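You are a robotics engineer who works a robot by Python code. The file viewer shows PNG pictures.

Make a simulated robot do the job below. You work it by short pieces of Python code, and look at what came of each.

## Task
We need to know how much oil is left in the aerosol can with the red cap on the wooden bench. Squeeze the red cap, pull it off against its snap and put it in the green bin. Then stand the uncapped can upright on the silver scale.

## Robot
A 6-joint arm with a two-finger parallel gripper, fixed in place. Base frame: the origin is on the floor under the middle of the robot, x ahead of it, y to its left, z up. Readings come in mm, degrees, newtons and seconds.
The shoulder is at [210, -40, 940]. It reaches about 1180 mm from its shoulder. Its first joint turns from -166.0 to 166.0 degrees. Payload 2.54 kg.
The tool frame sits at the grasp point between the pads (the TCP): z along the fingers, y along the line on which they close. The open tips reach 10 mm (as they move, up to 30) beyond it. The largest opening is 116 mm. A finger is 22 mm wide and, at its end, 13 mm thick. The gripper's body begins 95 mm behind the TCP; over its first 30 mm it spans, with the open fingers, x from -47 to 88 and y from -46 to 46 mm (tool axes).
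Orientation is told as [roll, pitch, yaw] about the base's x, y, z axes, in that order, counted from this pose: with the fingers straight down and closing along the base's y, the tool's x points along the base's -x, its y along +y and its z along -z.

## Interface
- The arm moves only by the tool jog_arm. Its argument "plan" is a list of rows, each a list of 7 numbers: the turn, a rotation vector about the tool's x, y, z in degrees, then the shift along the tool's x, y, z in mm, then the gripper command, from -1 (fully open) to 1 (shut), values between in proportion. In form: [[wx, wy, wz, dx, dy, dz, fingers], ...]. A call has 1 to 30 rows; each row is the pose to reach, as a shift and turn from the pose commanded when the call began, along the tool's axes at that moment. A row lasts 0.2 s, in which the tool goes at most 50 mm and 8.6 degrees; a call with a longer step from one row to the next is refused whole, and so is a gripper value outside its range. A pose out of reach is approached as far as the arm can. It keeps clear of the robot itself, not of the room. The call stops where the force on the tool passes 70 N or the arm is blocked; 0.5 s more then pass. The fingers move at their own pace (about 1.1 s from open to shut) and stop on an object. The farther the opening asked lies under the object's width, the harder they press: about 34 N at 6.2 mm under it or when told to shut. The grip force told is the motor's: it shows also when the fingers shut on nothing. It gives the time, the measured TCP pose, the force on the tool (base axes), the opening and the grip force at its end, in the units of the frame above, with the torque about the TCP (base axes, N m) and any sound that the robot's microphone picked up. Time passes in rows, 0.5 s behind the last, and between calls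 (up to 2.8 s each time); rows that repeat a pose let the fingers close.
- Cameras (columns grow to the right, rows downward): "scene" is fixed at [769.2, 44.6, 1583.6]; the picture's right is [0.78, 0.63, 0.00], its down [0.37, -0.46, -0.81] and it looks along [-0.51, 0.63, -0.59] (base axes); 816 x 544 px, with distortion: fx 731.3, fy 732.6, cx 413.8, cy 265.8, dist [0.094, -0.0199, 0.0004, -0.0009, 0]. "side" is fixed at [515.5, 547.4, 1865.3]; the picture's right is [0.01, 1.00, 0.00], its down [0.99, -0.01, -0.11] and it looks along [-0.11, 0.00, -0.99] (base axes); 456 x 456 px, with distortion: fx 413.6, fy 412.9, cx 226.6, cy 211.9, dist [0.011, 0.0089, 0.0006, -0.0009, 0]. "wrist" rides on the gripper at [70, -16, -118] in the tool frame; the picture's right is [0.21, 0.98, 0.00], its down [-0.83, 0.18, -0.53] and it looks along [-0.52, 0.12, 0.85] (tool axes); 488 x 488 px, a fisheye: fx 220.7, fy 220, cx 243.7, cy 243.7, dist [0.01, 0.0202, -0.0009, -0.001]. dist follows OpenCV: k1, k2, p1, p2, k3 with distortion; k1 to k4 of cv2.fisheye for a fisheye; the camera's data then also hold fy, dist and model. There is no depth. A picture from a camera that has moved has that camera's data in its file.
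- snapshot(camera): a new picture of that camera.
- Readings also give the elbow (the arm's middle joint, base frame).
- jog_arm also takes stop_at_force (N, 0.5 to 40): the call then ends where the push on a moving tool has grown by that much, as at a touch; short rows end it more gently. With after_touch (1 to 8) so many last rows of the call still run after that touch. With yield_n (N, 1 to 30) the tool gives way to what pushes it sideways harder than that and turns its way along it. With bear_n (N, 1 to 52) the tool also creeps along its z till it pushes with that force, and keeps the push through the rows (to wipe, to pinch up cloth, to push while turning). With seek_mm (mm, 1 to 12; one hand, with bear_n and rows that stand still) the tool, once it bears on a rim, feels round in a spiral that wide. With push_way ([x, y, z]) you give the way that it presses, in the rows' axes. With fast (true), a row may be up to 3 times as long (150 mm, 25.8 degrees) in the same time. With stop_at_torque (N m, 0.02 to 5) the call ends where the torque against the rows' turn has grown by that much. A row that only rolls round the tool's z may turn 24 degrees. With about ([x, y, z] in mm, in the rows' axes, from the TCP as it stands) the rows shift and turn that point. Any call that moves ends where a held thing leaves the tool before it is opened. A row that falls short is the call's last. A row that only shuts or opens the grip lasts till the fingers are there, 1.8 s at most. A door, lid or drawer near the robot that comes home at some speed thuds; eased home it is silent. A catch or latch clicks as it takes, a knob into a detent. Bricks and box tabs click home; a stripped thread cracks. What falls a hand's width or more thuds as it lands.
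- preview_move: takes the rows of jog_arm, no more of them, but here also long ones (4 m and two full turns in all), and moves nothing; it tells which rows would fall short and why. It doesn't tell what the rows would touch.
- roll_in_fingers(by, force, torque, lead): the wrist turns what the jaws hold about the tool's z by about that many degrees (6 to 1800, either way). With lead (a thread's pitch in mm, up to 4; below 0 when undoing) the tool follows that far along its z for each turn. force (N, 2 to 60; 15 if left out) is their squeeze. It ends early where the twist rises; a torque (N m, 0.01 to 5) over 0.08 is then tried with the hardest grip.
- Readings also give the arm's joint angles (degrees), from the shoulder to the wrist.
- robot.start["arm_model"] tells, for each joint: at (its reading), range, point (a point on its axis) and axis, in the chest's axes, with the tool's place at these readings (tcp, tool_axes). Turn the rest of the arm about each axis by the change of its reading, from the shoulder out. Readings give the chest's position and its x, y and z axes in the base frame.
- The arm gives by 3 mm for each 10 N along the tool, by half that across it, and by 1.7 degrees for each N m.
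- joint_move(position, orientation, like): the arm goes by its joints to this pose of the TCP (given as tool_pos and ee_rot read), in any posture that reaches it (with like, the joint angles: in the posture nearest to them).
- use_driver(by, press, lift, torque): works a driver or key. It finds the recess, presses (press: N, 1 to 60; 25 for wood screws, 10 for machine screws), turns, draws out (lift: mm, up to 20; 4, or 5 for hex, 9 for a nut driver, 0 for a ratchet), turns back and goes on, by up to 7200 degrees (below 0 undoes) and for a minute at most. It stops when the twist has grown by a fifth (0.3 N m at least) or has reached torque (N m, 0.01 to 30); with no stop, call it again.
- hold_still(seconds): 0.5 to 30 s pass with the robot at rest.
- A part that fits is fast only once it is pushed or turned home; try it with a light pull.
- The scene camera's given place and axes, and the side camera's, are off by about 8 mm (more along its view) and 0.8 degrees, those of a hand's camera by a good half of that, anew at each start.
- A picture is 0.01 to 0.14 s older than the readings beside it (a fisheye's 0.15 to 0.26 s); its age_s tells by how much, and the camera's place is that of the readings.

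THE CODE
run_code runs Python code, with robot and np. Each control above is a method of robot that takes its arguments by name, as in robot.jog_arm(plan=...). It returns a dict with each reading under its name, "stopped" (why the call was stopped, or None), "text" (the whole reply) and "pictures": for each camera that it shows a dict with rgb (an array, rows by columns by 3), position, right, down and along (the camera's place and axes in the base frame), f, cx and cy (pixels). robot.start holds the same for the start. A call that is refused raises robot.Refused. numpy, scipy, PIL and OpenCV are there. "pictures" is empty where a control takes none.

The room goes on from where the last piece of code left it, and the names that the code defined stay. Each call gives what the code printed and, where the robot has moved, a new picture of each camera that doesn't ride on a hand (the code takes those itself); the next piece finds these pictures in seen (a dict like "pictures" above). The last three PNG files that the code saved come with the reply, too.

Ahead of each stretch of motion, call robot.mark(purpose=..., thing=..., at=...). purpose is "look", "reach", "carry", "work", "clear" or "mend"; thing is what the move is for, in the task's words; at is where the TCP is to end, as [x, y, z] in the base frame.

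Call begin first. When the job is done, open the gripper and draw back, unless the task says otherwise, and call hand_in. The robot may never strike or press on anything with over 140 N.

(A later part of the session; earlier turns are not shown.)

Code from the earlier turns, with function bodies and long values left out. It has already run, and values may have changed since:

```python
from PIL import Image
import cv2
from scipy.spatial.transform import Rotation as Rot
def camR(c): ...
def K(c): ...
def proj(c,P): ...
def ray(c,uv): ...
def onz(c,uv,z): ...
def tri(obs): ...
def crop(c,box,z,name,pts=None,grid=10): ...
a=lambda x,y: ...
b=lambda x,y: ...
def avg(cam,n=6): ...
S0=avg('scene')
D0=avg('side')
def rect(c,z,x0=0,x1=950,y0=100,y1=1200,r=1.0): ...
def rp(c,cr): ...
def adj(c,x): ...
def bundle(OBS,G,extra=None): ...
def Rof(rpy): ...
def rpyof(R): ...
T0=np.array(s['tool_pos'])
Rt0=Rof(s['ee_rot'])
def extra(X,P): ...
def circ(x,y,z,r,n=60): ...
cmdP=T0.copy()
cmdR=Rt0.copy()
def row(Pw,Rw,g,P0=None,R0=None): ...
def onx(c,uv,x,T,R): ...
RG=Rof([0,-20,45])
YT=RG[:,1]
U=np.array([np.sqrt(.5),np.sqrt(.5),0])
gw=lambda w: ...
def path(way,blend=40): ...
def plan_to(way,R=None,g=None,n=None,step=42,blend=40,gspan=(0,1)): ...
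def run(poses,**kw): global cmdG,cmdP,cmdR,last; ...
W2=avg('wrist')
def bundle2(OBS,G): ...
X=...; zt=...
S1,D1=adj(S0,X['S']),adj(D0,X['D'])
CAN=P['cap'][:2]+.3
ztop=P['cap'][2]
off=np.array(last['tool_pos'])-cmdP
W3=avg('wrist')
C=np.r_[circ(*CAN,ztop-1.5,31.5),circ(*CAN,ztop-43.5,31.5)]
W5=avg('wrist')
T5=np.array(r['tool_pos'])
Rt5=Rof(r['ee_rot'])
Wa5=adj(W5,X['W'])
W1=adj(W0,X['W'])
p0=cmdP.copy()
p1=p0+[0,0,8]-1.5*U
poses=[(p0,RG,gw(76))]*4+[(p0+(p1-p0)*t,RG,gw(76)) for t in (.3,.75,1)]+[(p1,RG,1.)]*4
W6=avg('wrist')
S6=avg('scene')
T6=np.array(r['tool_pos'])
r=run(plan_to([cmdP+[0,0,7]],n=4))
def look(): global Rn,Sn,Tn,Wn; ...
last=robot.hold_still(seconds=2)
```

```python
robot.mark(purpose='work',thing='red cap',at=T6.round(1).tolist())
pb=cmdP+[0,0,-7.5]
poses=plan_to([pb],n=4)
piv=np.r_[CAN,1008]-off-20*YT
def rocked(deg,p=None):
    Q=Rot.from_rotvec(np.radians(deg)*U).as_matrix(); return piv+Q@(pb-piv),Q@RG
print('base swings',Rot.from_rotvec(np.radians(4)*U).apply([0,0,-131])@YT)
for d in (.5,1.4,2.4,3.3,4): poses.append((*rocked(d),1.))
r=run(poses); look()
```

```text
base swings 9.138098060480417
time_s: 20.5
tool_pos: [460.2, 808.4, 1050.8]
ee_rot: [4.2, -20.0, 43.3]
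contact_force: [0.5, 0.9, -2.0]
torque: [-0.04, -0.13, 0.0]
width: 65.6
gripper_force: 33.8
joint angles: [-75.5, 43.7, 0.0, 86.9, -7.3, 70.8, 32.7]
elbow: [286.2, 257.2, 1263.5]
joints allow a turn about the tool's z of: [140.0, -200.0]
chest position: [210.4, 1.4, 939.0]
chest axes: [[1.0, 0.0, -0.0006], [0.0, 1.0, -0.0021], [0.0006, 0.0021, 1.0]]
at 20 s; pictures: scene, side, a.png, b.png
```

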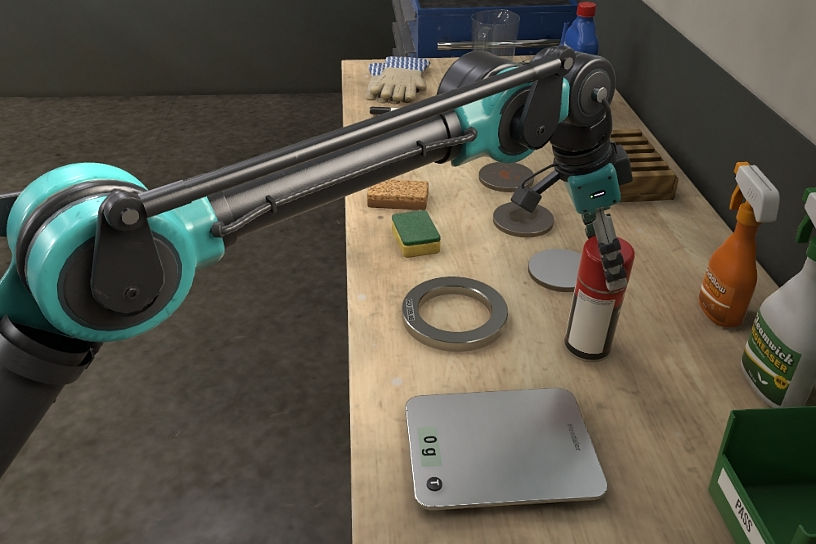

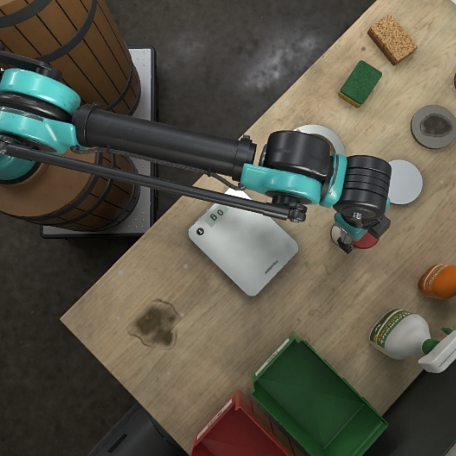

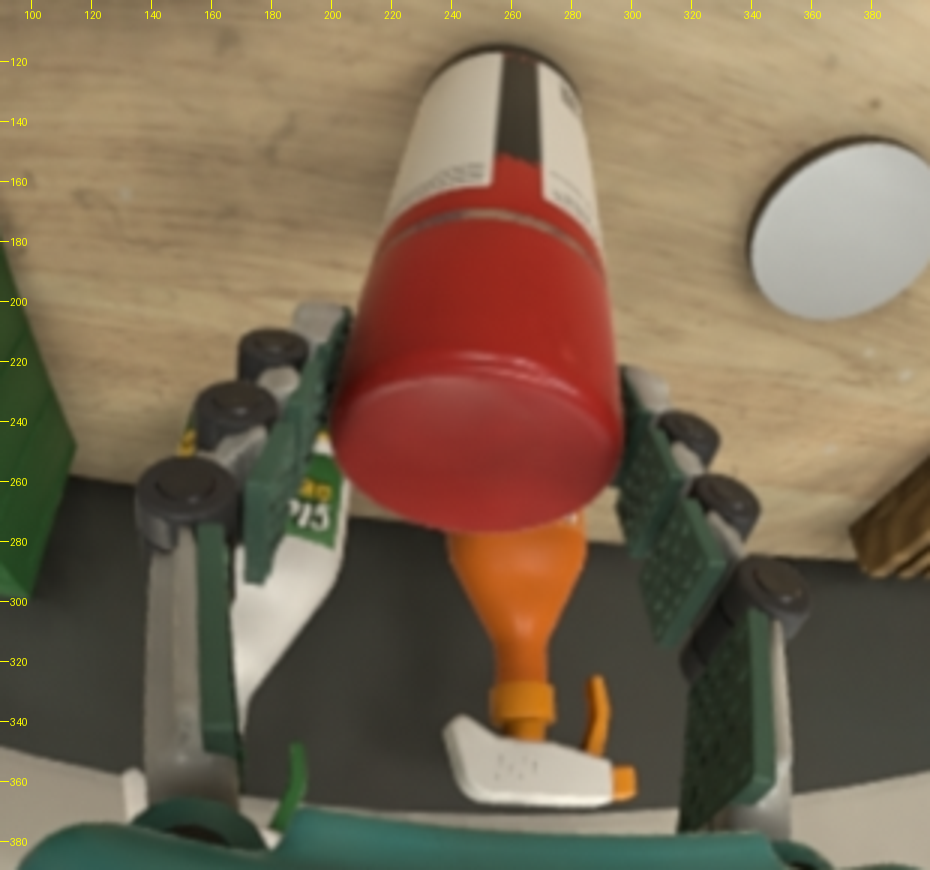

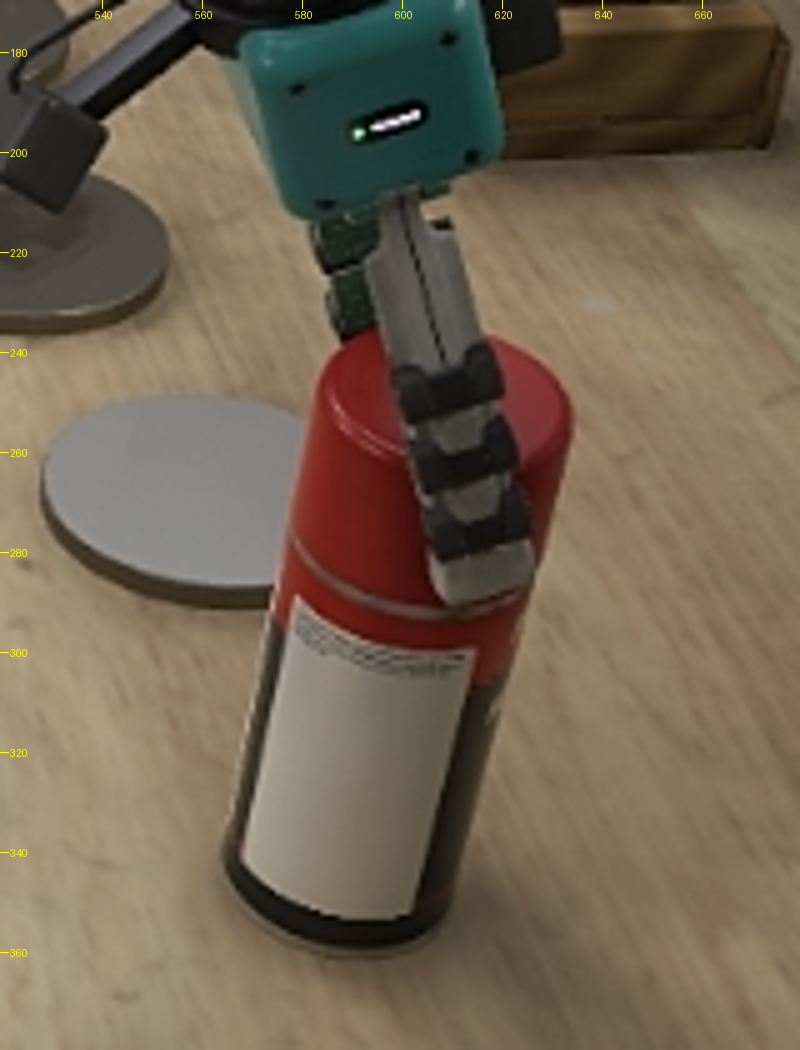

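```python
cen=np.r_[CAN,1008]-off
def rock2(deg,dl):
    t=np.radians(deg); Q=Rot.from_rotvec(t*U).as_matrix()
    return cen+Q@(pb-cen)+[0,0,32*abs(np.sin(t))-131*(1-np.cos(t))-dl],Q@RG
poses=[(*rock2(d,dl),1.) for d,dl in [(3.8,2),(3,3.2),(2,3.3),(1,3.3),(0,3.3),(-1,3.3),(-2,3.3),(-3,3.3)]]
r=run(poses); look()
```

```text
time_s: 22.3
tool_pos: [455.1, 812.7, 1049.5]
ee_rot: [-1.6, -19.8, 45.7]
contact_force: [-2.3, 1.6, 5.0]
torque: [0.4, 0.38, -0.01]
width: 65.6
gripper_force: 33.7
joint angles: [-77.2, 46.6, 0.0, 84.7, -12.1, 73.9, 33.4]
elbow: [284.2, 277.5, 1244.7]
joints allow a turn about the tool's z of: [130.0, -200.0]
chest position: [210.2, 1.2, 939.0]
chest axes: [[1.0, -0.0001, -0.0005], [0.0001, 1.0, -0.002], [0.0005, 0.002, 1.0]]
at 22 s; pictures: scene, side, a.png, b.png
```

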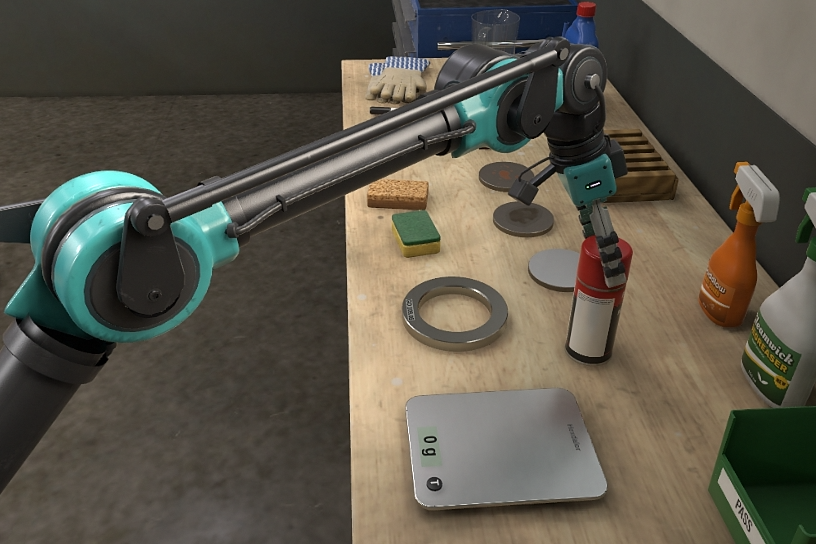

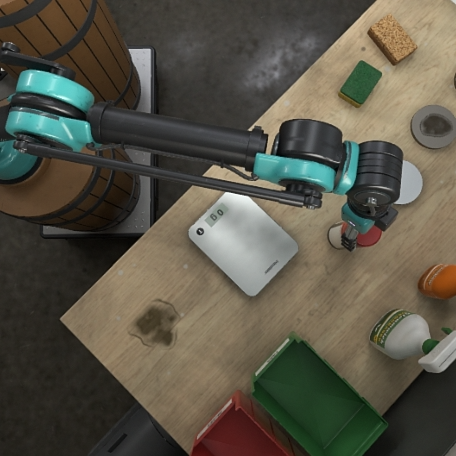

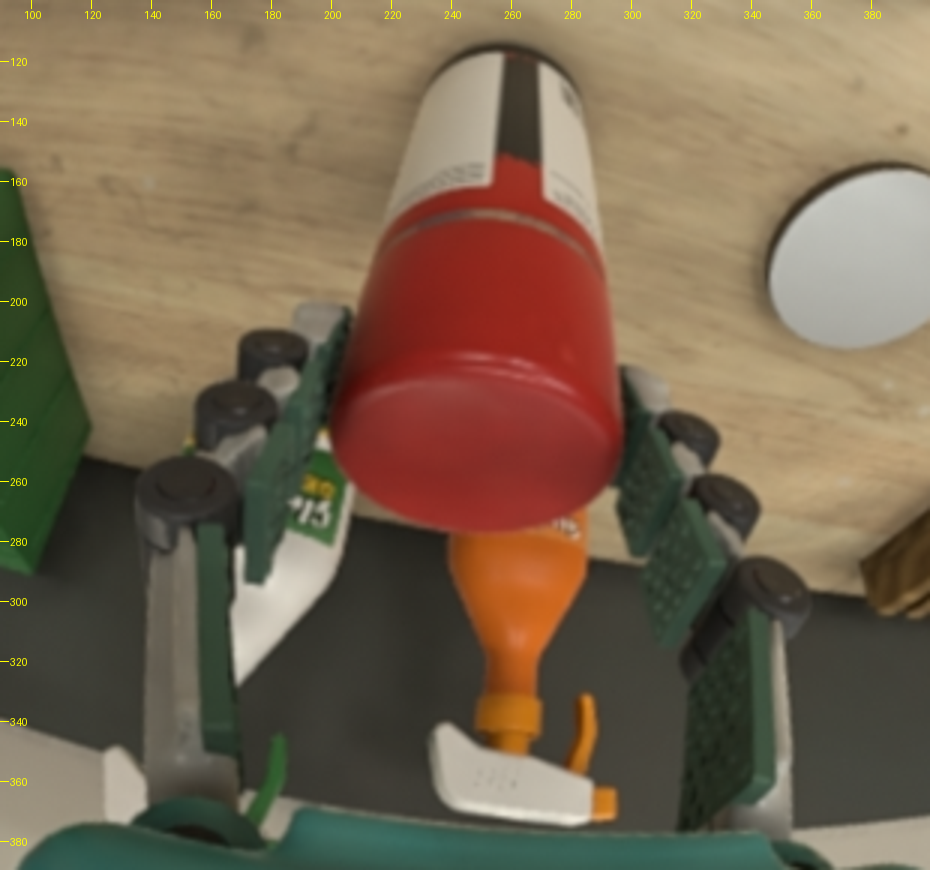

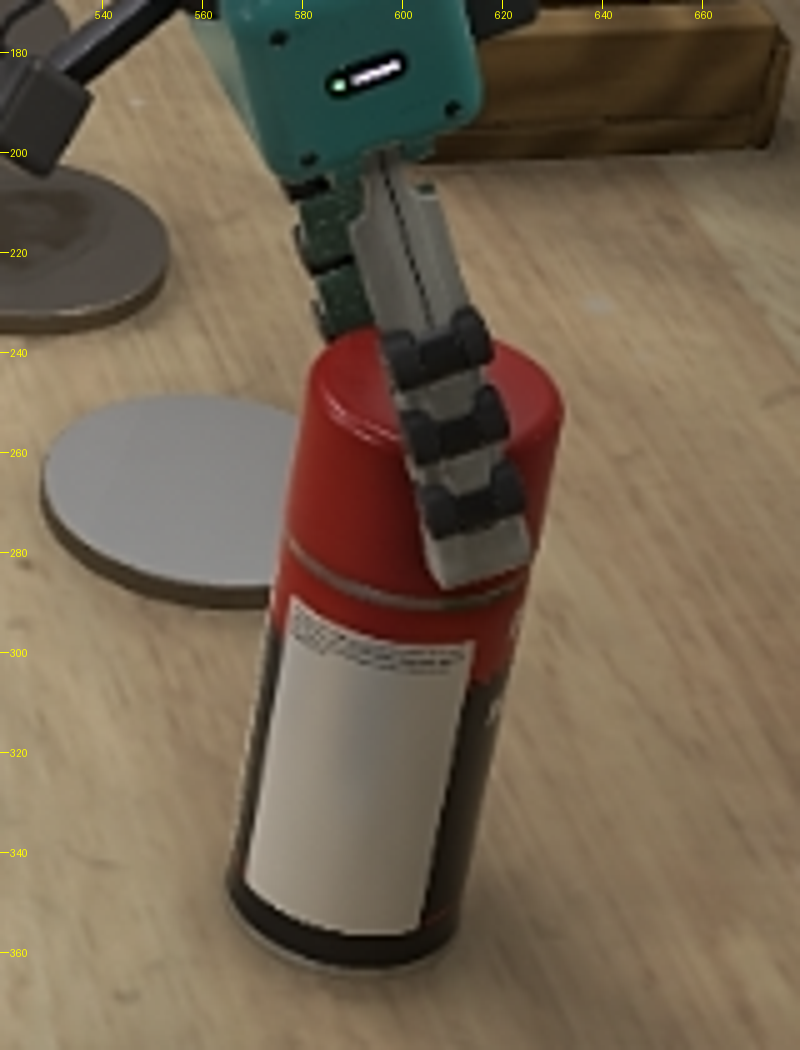

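```python
top=pb+[0,0,95]
pv=robot.preview_move(plan=[row(top,RG,1)]); print(pv['text'])
if 'every row is in reach' in pv['text']:
    robot.mark(purpose='work',thing='red cap',at=(top+off).round(1).tolist())
    poses=[(*rock2(-1.5,2),1.),(*rock2(0,1),1.),(*rock2(0,.5),1.),(top,RG,1.)]
    r=run(poses,fast=True)
    Wn=avg('wrist');Sn=avg('scene'); crop(Wn,(90,70,400,360),3,'a.png',grid=20); crop(Sn,(520,120,700,390),4,'b.png',grid=20)
```

```text
every row is in reach
time_s: 23.9
tool_pos: [461.4, 811.2, 1145.9]
ee_rot: [0.2, -19.9, 44.9]
contact_force: [0.3, -0.1, -2.7]
torque: [0.01, 0.0, 0.03]
width: 65.6
gripper_force: 33.7
joint angles: [-76.3, 53.6, 0.0, 63.9, -10.5, 72.9, 33.1]
elbow: [294.6, 308.9, 1204.3]
joints allow a turn about the tool's z of: [140.0, -200.0]
chest position: [210.4, 1.6, 939.0]
chest axes: [[1.0, -0.0001, -0.0007], [0.0001, 1.0, -0.0024], [0.0007, 0.0024, 1.0]]
at 24 s; pictures: scene, side, a.png, b.png
```

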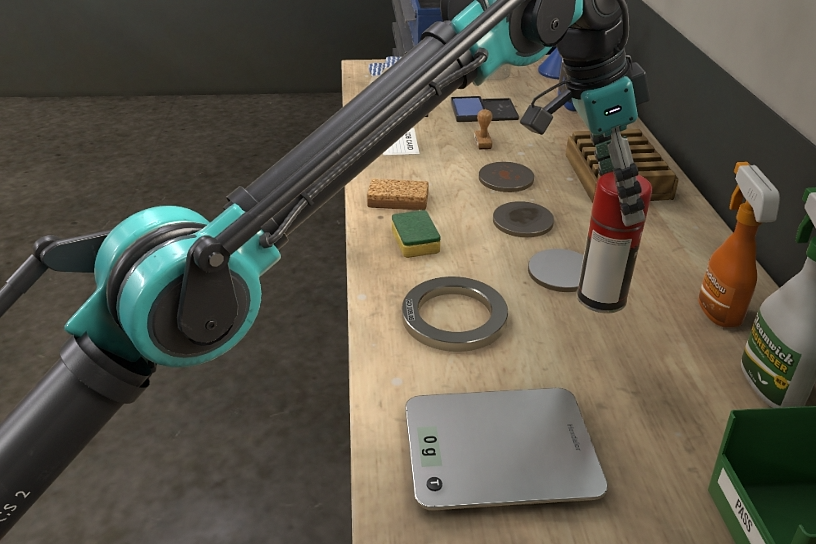

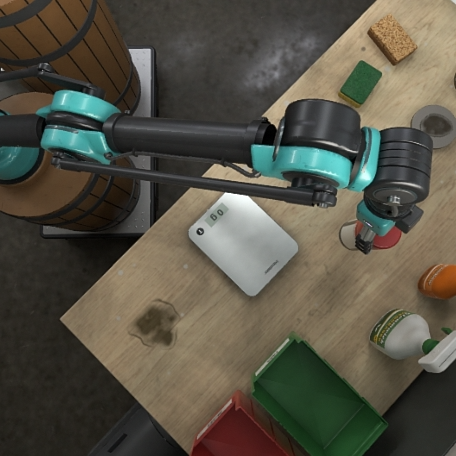

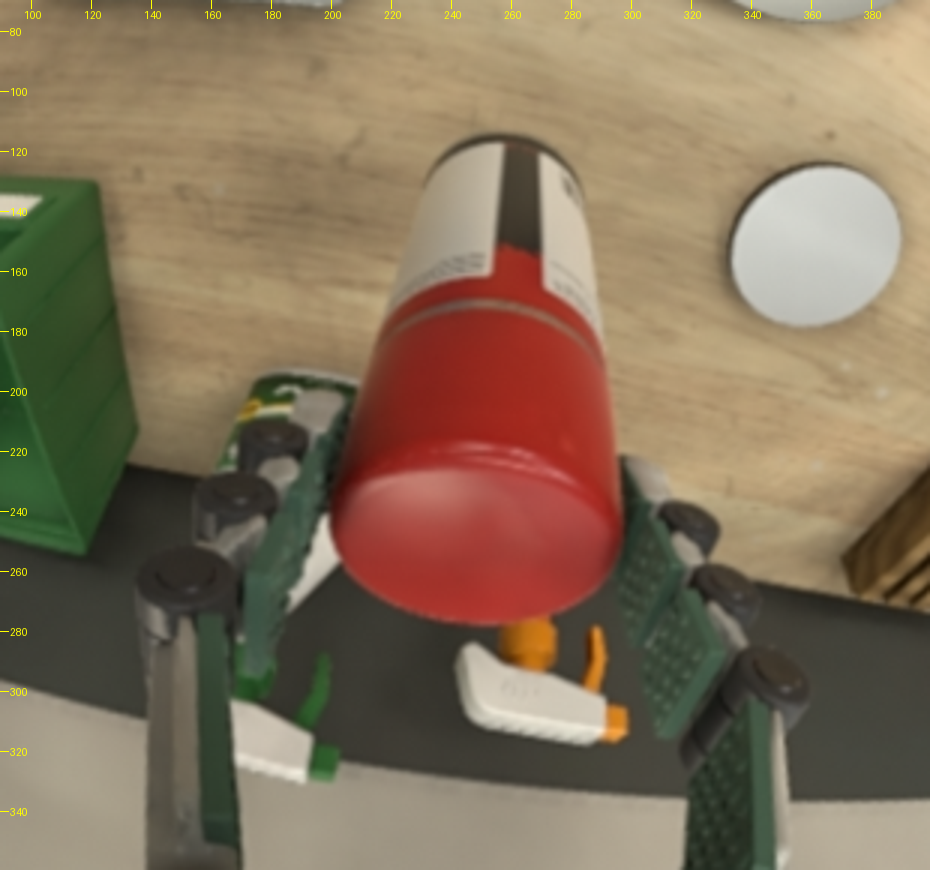

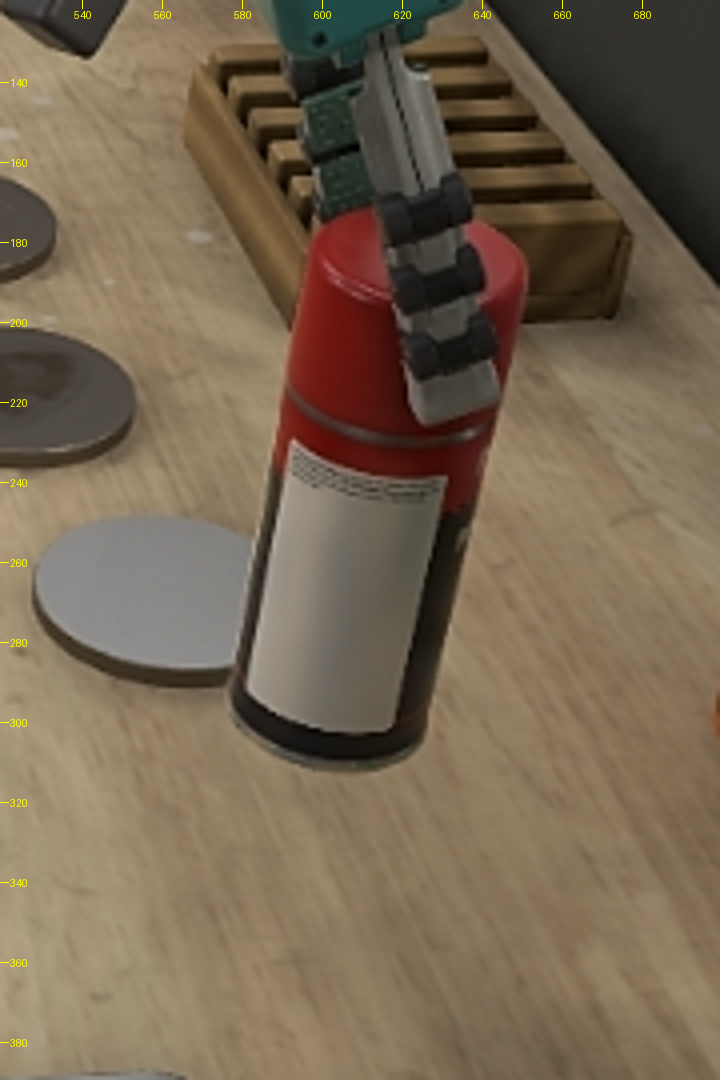

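```python
def enh(c,box,z):
    A=c['rgb'][box[1]:box[3],box[0]:box[2]].astype(np.float32); g=A@np.array([.6,.3,.1],np.float32)
    h=g-cv2.GaussianBlur(g,(0,0),3); return Image.fromarray(np.clip(128+h*14,0,255).astype(np.uint8)).resize((g.shape[1]*z,g.shape[0]*z),Image.BICUBIC)
ims=[enh(S0,(570,230,640,300),8),enh(D0,(335,210,385,255),11),enh(W2,(210,150,290,240),7),enh(W3,(190,170,305,290),5)]
im=Image.new('L',(1150,1200))
for i,q in enumerate(ims): im.paste(q,((i%2)*570,(i//2)*565))
im.save('a.png')
RH=Rof([0,-90,73.5]); ZH=RH[:,2]
pv=robot.preview_move(plan=[row(pb,RG,1),row(np.r_[CAN,1085]-40*ZH,Rof([0,-40,73.5]),-1),row(np.r_[CAN,1040]-70*ZH,Rof([0,-80,73.5]),-1),row(np.r_[CAN,1022]-15*ZH,RH,-1),row(np.r_[CAN,1022]+55*ZH,RH,-1)]); print(pv['text'])
# inner faces of the first links
for u in [(164.5,274),(167.5,342),(339,303),(340,360)]: print(onx(Wa5,u,10,T5,Rt5))
for u in [(98,283),(137.5,341),(387,325),(363,362)]: print(onx(W1,u,10,T0,Rt0))
crop(W5,(120,240,380,400),5,'b.png')
```

```text
every row is in reach
[ 10.   -39.38 -50.36]
[ 10.   -30.02 -80.82]
[ 10.    38.73 -51.1 ]
[ 10.    29.1  -81.22]
[ 10.   -62.23 -64.85]
[ 10.   -38.31 -84.03]
[ 10.    63.34 -64.99]
[ 10.    39.81 -83.84]
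at 24 s; pictures: scene, side, a.png, b.png
```

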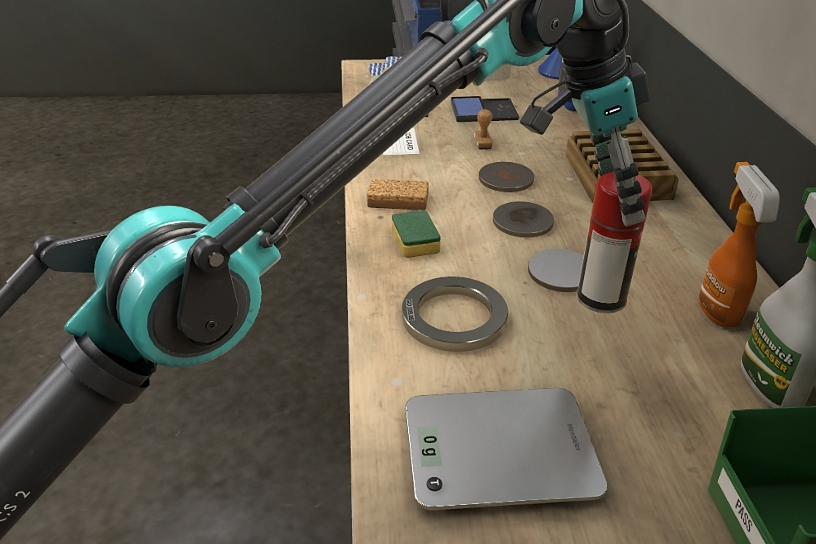

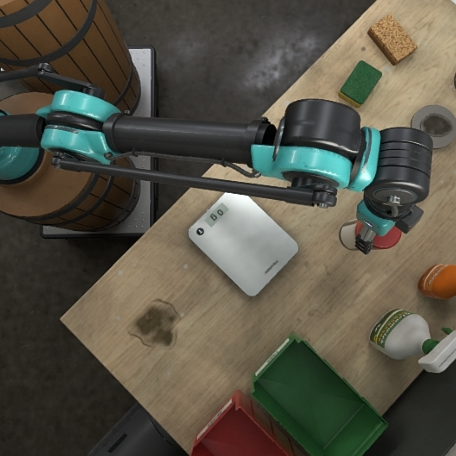

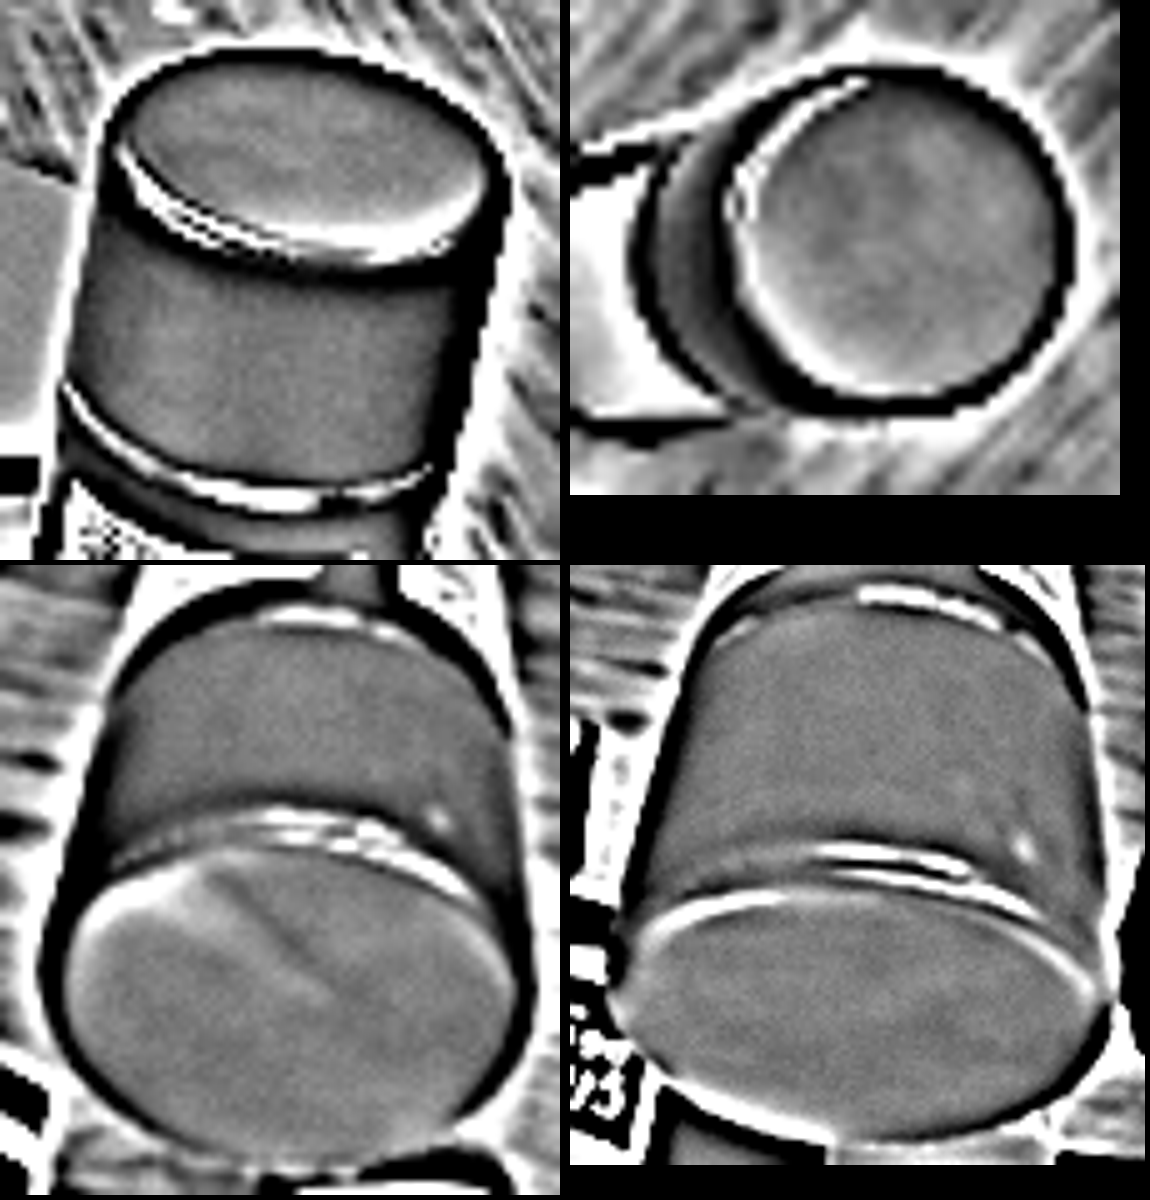

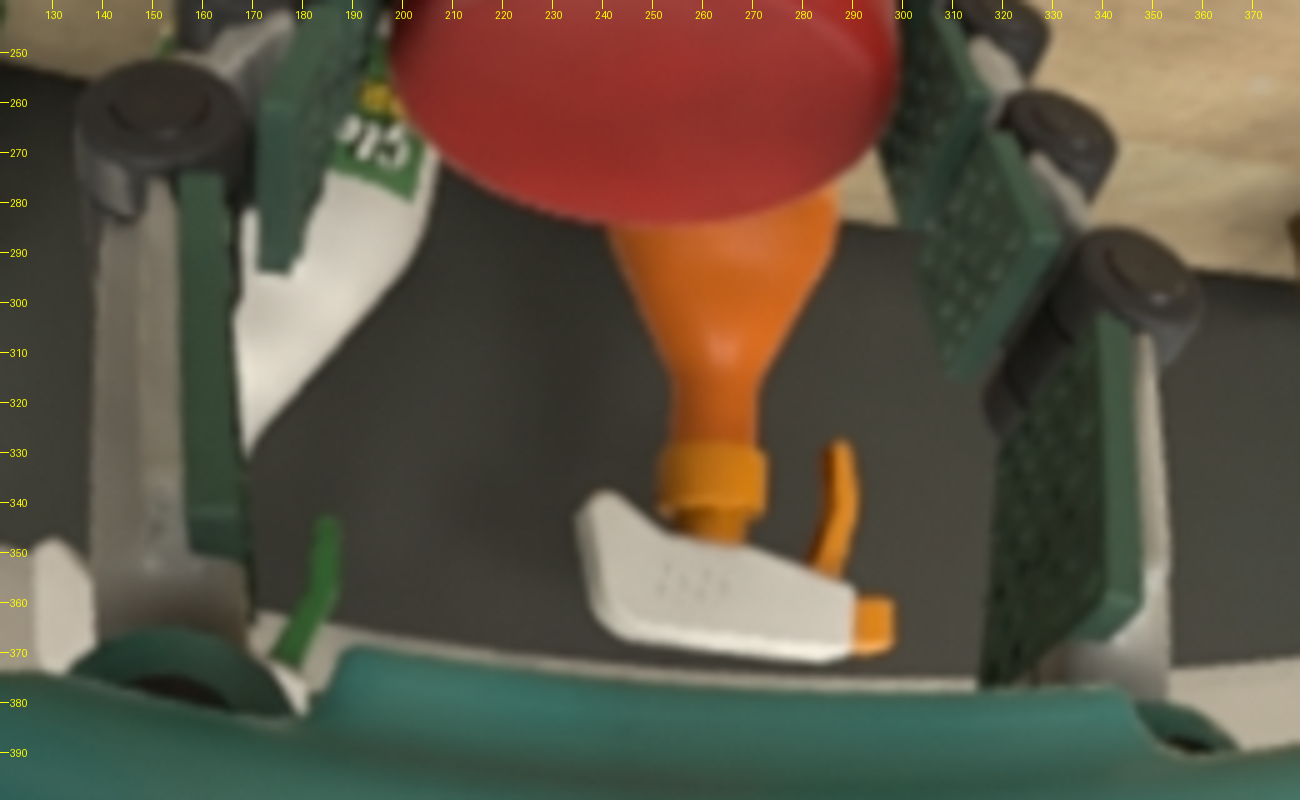

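```python
robot.mark(purpose='mend',thing='aerosol can',at=T6.round(1).tolist())
poses=plan_to([pb+[0,0,-1.2]],n=10)
r=run(poses)
```

```text
time_s: 26.2
tool_pos: [455.4, 810.8, 1049.3]
ee_rot: [0.2, -19.9, 44.9]
contact_force: [0.2, 0.3, 0.7]
torque: [-0.06, -0.05, 0.0]
width: 65.6
gripper_force: 33.8
joint angles: [-76.6, 45.5, 0.0, 85.6, -10.7, 72.9, 33.4]
elbow: [283.9, 271.8, 1249.3]
joints allow a turn about the tool's z of: [130.0, -200.0]
chest position: [210.3, 1.3, 939.0]
chest axes: [[1.0, 0.0, -0.0006], [0.0, 1.0, -0.002], [0.0006, 0.002, 1.0]]
at 26 s; pictures: scene, side
```

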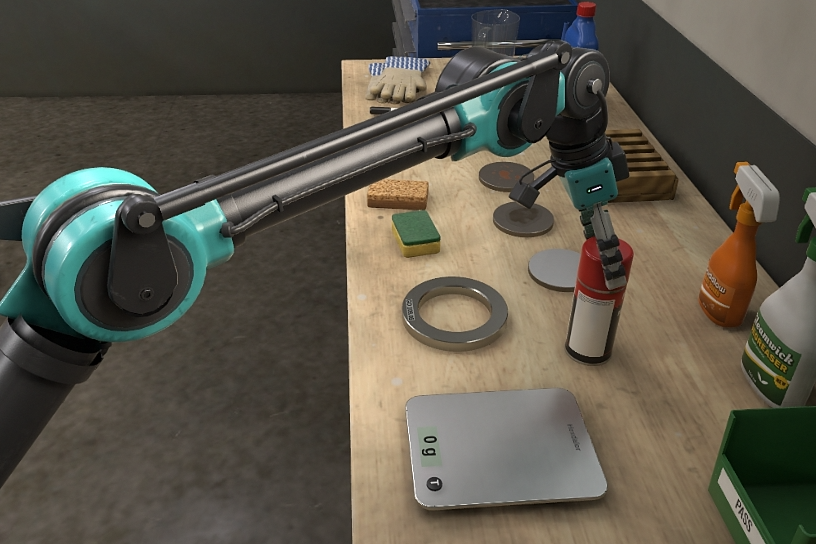

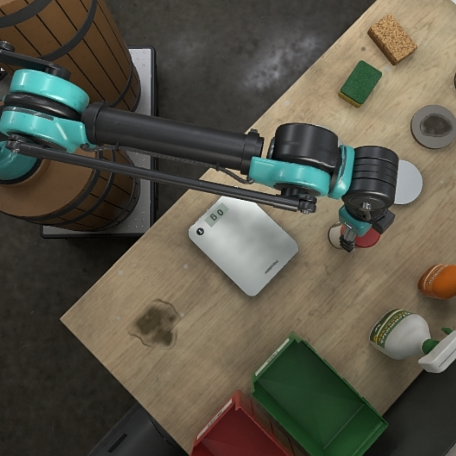

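```python
CAN2=CAN+[-2.7,-.8]; AZ=73.6
RH=Rof([0,-90,AZ]); ZH=RH[:,2]; YH=RH[:,1]
preH=np.r_[CAN2,1023]-65*ZH
robot.mark(purpose='reach',thing='red cap',at=preH.round(1).tolist())
f,L=path([np.r_[CAN2,1075]-50*ZH,preH],blend=30)
poses=[(cmdP.copy(),RG,gw(96))]*4; n=17
for i in range(1,n+1):
    t=(1-np.cos(np.pi*i/n))/2; ty=(1-np.cos(np.pi*min(1,i/7)))/2
    poses.append((f(t),Rof([0,-20-70*t,45+(AZ-45)*ty]),gw(96)))
pv=robot.preview_move(plan=[row(*q) for q in poses]); print(pv['text'])
if 'every row is in reach' in pv['text']:
    r=run(poses)
    Wn=avg('wrist');Sn=avg('scene')
    C=np.r_[circ(*CAN2,ztop-2,31.8),circ(*CAN2,1008,31.8),circ(*CAN2,zt,31.8)]
    crop(Wn,(110,60,390,340),4,'a.png',proj(adj(Wn,X['W']),C),grid=20); crop(Sn,(450,200,700,400),4,'b.png',proj(S1,C),grid=20)
```

```text
every row is in reach
time_s: 32.0
tool_pos: [440.5, 751.1, 1022.7]
ee_rot: [70.1, -89.6, 3.6]
contact_force: [-0.1, 0.3, -0.3]
torque: [0.01, -0.03, 0.0]
width: 95.7
gripper_force: 0.0
joint angles: [-73.7, 29.9, 0.0, 139.6, -3.4, 0.0, 3.8]
elbow: [272.1, 171.7, 1327.3]
joints allow a turn about the tool's z of: [0.0, -330.0]
chest position: [210.3, 0.8, 939.0]
chest axes: [[1.0, 0.0, -0.0006], [0.0, 1.0, -0.0015], [0.0006, 0.0015, 1.0]]
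at 32 s; pictures: scene, side, a.png, b.png
```

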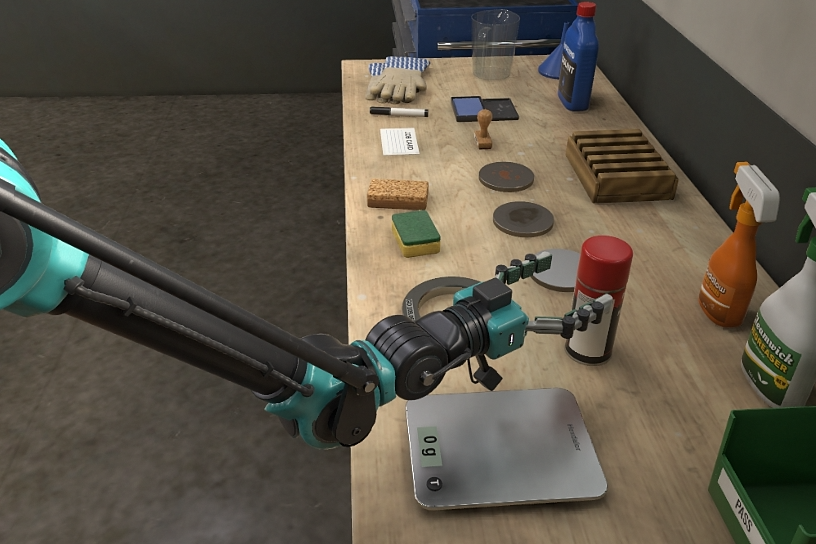

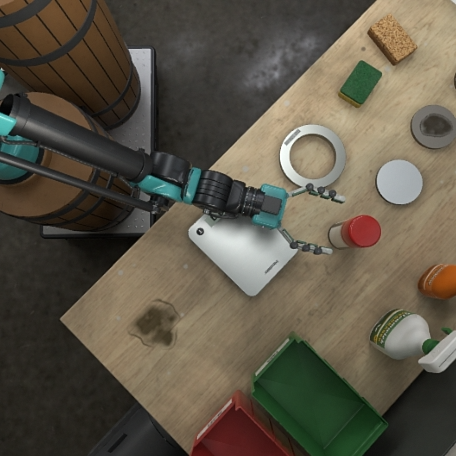

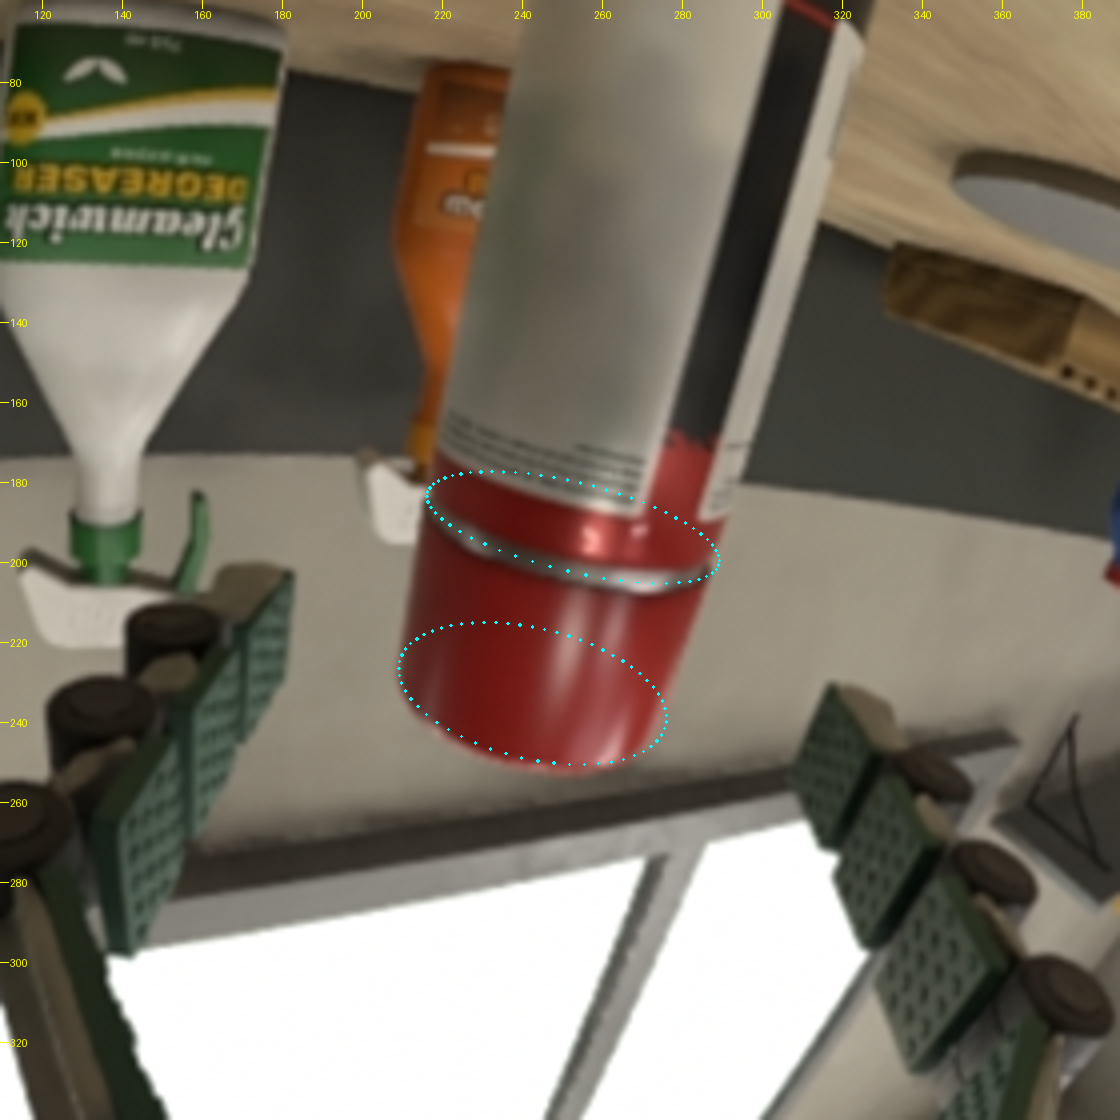

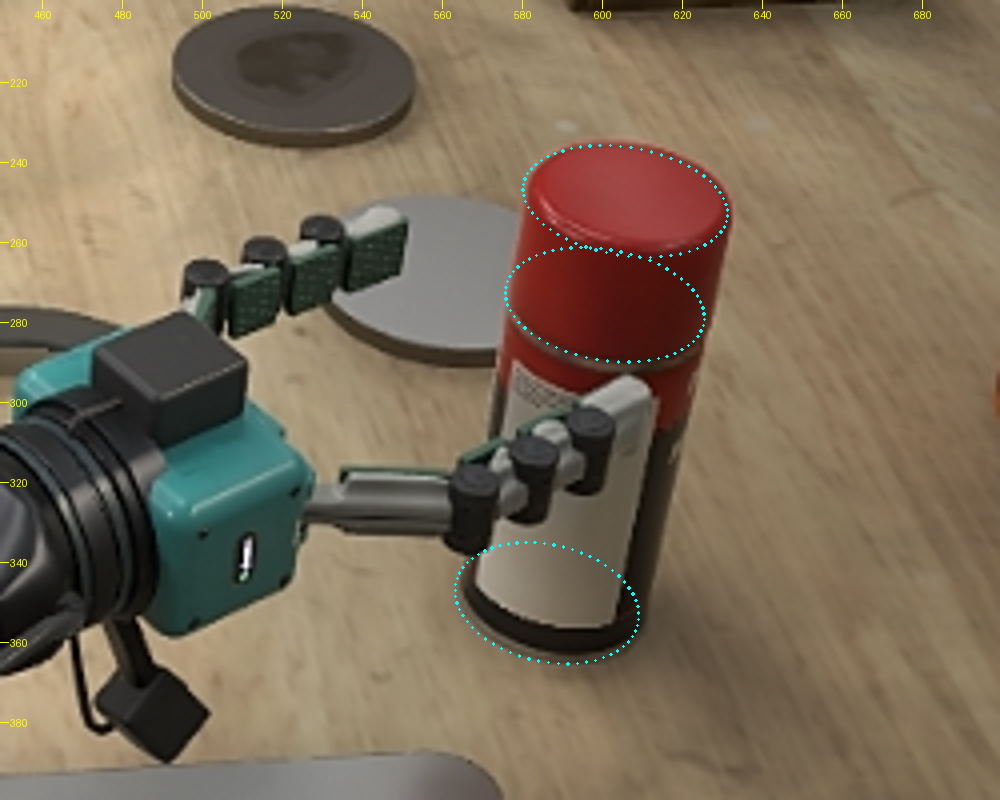

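```python
gH=preH+50.5*ZH+[0,0,.5]
robot.mark(purpose='reach',thing='red cap',at=gH.round(1).tolist())
r=run(plan_to([gH],g=gw(80),n=5))
Rm=Rof(r['ee_rot']); e=np.array(r['tool_pos'])-gH; print(e,np.degrees(Rot.from_matrix(RH.T@Rm).as_rotvec()))
if np.linalg.norm(e)<3.5:
    robot.mark(purpose='work',thing='red cap',at=(gH+[0,0,7]).round(1).tolist())
    r=run([(cmdP,cmdR,1.)]); TH=np.array(r['tool_pos'])
    r=run(plan_to([cmdP+[0,0,7]],n=4))
def look():
    global Wn,Sn,Tn,Rn
    Wn=avg('wrist');Sn=avg('scene'); Tn=np.array(last['tool_pos']); Rn=Rof(last['ee_rot'])
    crop(Wn,(100,100,400,400),3,'a.png',grid=20)
    crop(Sn,(480,180,700,390),4,'b.png',grid=20)
look()
```

```text
time_s: 33.6
tool_pos: [455.0, 799.0, 1023.2]
ee_rot: [59.1, -89.8, 14.7]
contact_force: [0.5, 0.6, 0.3]
torque: [0.03, 0.02, 0.01]
width: 81.4
gripper_force: 0.0
joint angles: [-73.8, 34.3, 0.0, 135.6, -3.4, 0.0, 3.7]
elbow: [279.8, 202.9, 1308.1]
joints allow a turn about the tool's z of: [180.0, -330.0]
chest position: [210.4, 1.0, 939.0]
chest axes: [[1.0, 0.0, -0.0006], [0.0, 1.0, -0.0017], [0.0006, 0.0017, 1.0]]
[-0.59 -0.69 -0.3 ] [-0.2   0.1   0.17]
time_s: 34.9
tool_pos: [455.3, 798.5, 1023.5]
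ee_rot: [74.4, -89.5, -0.6]
contact_force: [0.6, 0.1, 3.6]
mean force: [0.44, -0.37, 1.53]
torque: [0.06, 0.06, -0.02]
width: 65.4
gripper_force: 33.7
joint angles: [-73.7, 34.3, 0.0, 135.6, -3.3, 0.0, 3.8]
elbow: [279.8, 202.9, 1308.1]
joints allow a turn about the tool's z of: [330.0, -330.0]
chest position: [210.8, 0.2, 940.2]
chest axes: [[1.0, 0.0, -0.0006], [0.0, 1.0, -0.0014], [0.0006, 0.0014, 1.0]]
time_s: 35.9
tool_pos: [454.2, 797.9, 1029.9]
ee_rot: [52.0, -89.5, 21.7]
contact_force: [0.2, 0.3, -2.5]
torque: [-0.04, 0.02, -0.02]
width: 65.4
gripper_force: 33.3
joint angles: [-73.7, 33.5, 0.0, 134.8, -3.3, 0.2, 3.8]
elbow: [279.0, 196.6, 1310.7]
joints allow a turn about the tool's z of: [330.0, -330.0]
chest position: [210.9, 0.5, 940.2]
chest axes: [[1.0, 0.0, -0.0006], [0.0, 1.0, -0.0017], [0.0006, 0.0017, 1.0]]
at 36 s; pictures: scene, side, a.png, b.png
```

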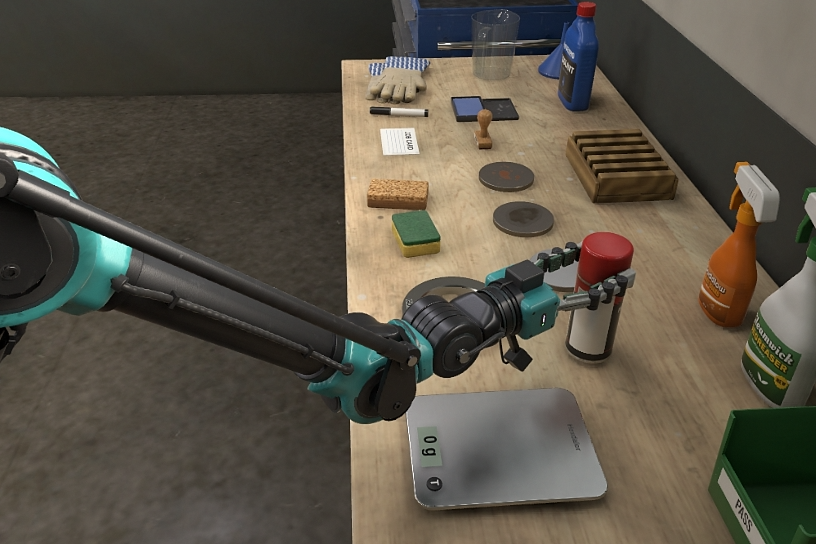

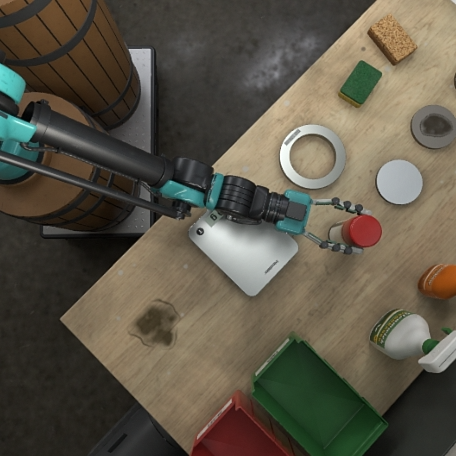

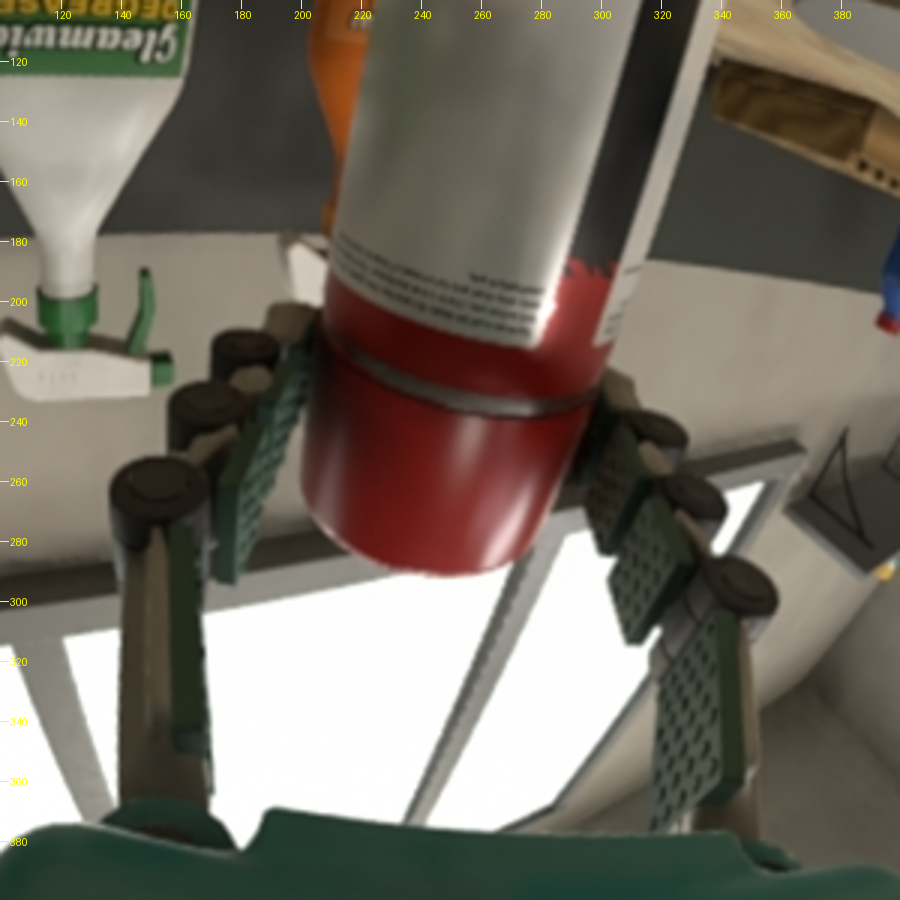

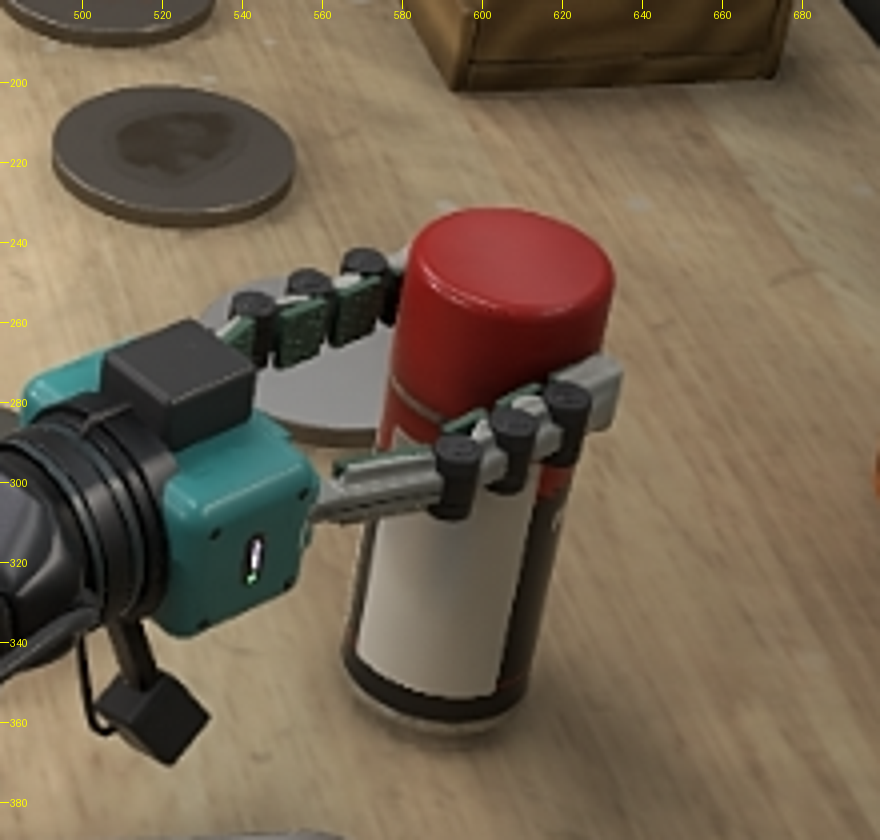

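```python
def ony(c,uv,y,T,R):
    d=R.T@ray(c,uv); o=R.T@(c['position']-T); return o+d*(y-o[1])/d[1]
print('camera corner',ony(S1,(531.5,358),-29,Tn,Rn),ony(S1,(521,371),-29,Tn,Rn),'body',ony(S1,(559,300),-40,Tn,Rn))
assert ony(S1,(531.5,358),-29,Tn,Rn)[2]<-99
gD=gH+76.5*ZH
robot.mark(purpose='mend',thing='red cap',at=gD.round(1).tolist())
poses=plan_to([gH+[0,0,-.5]],n=4)
poses+=[(gH+[0,0,-.5],RH,gw(88))]*4
for i in range(1,8):
    t=(1-np.cos(np.pi*i/7))/2; poses.append((gH+(gD-gH)*t+[0,0,-.5+1.5*t],RH,gw(88)))
r=run(poses); look()
crop(Wn,(0,0,488,488),2,'a.png',grid=20)
crop(avg('side'),(300,180,410,280),9,'c.png')
```

```text
camera corner [  78.93  -29.   -119.77] [  93.25  -29.   -135.16] body [-12.44 -40.   -99.73]
time_s: 39.8
tool_pos: [475.4, 871.2, 1025.2]
ee_rot: [59.0, -89.8, 14.8]
contact_force: [-0.7, 1.0, 0.1]
torque: [-0.01, 0.0, -0.03]
width: 87.8
gripper_force: 0.0
joint angles: [-73.7, 41.3, 0.0, 128.6, -3.3, 0.0, 3.4]
elbow: [290.8, 242.6, 1273.1]
joints allow a turn about the tool's z of: [330.0, -330.0]
chest position: [210.9, 0.7, 940.2]
chest axes: [[1.0, 0.0, -0.0006], [0.0, 1.0, -0.002], [0.0006, 0.002, 1.0]]
at 40 s; pictures: scene, side, b.png, a.png, c.png
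```

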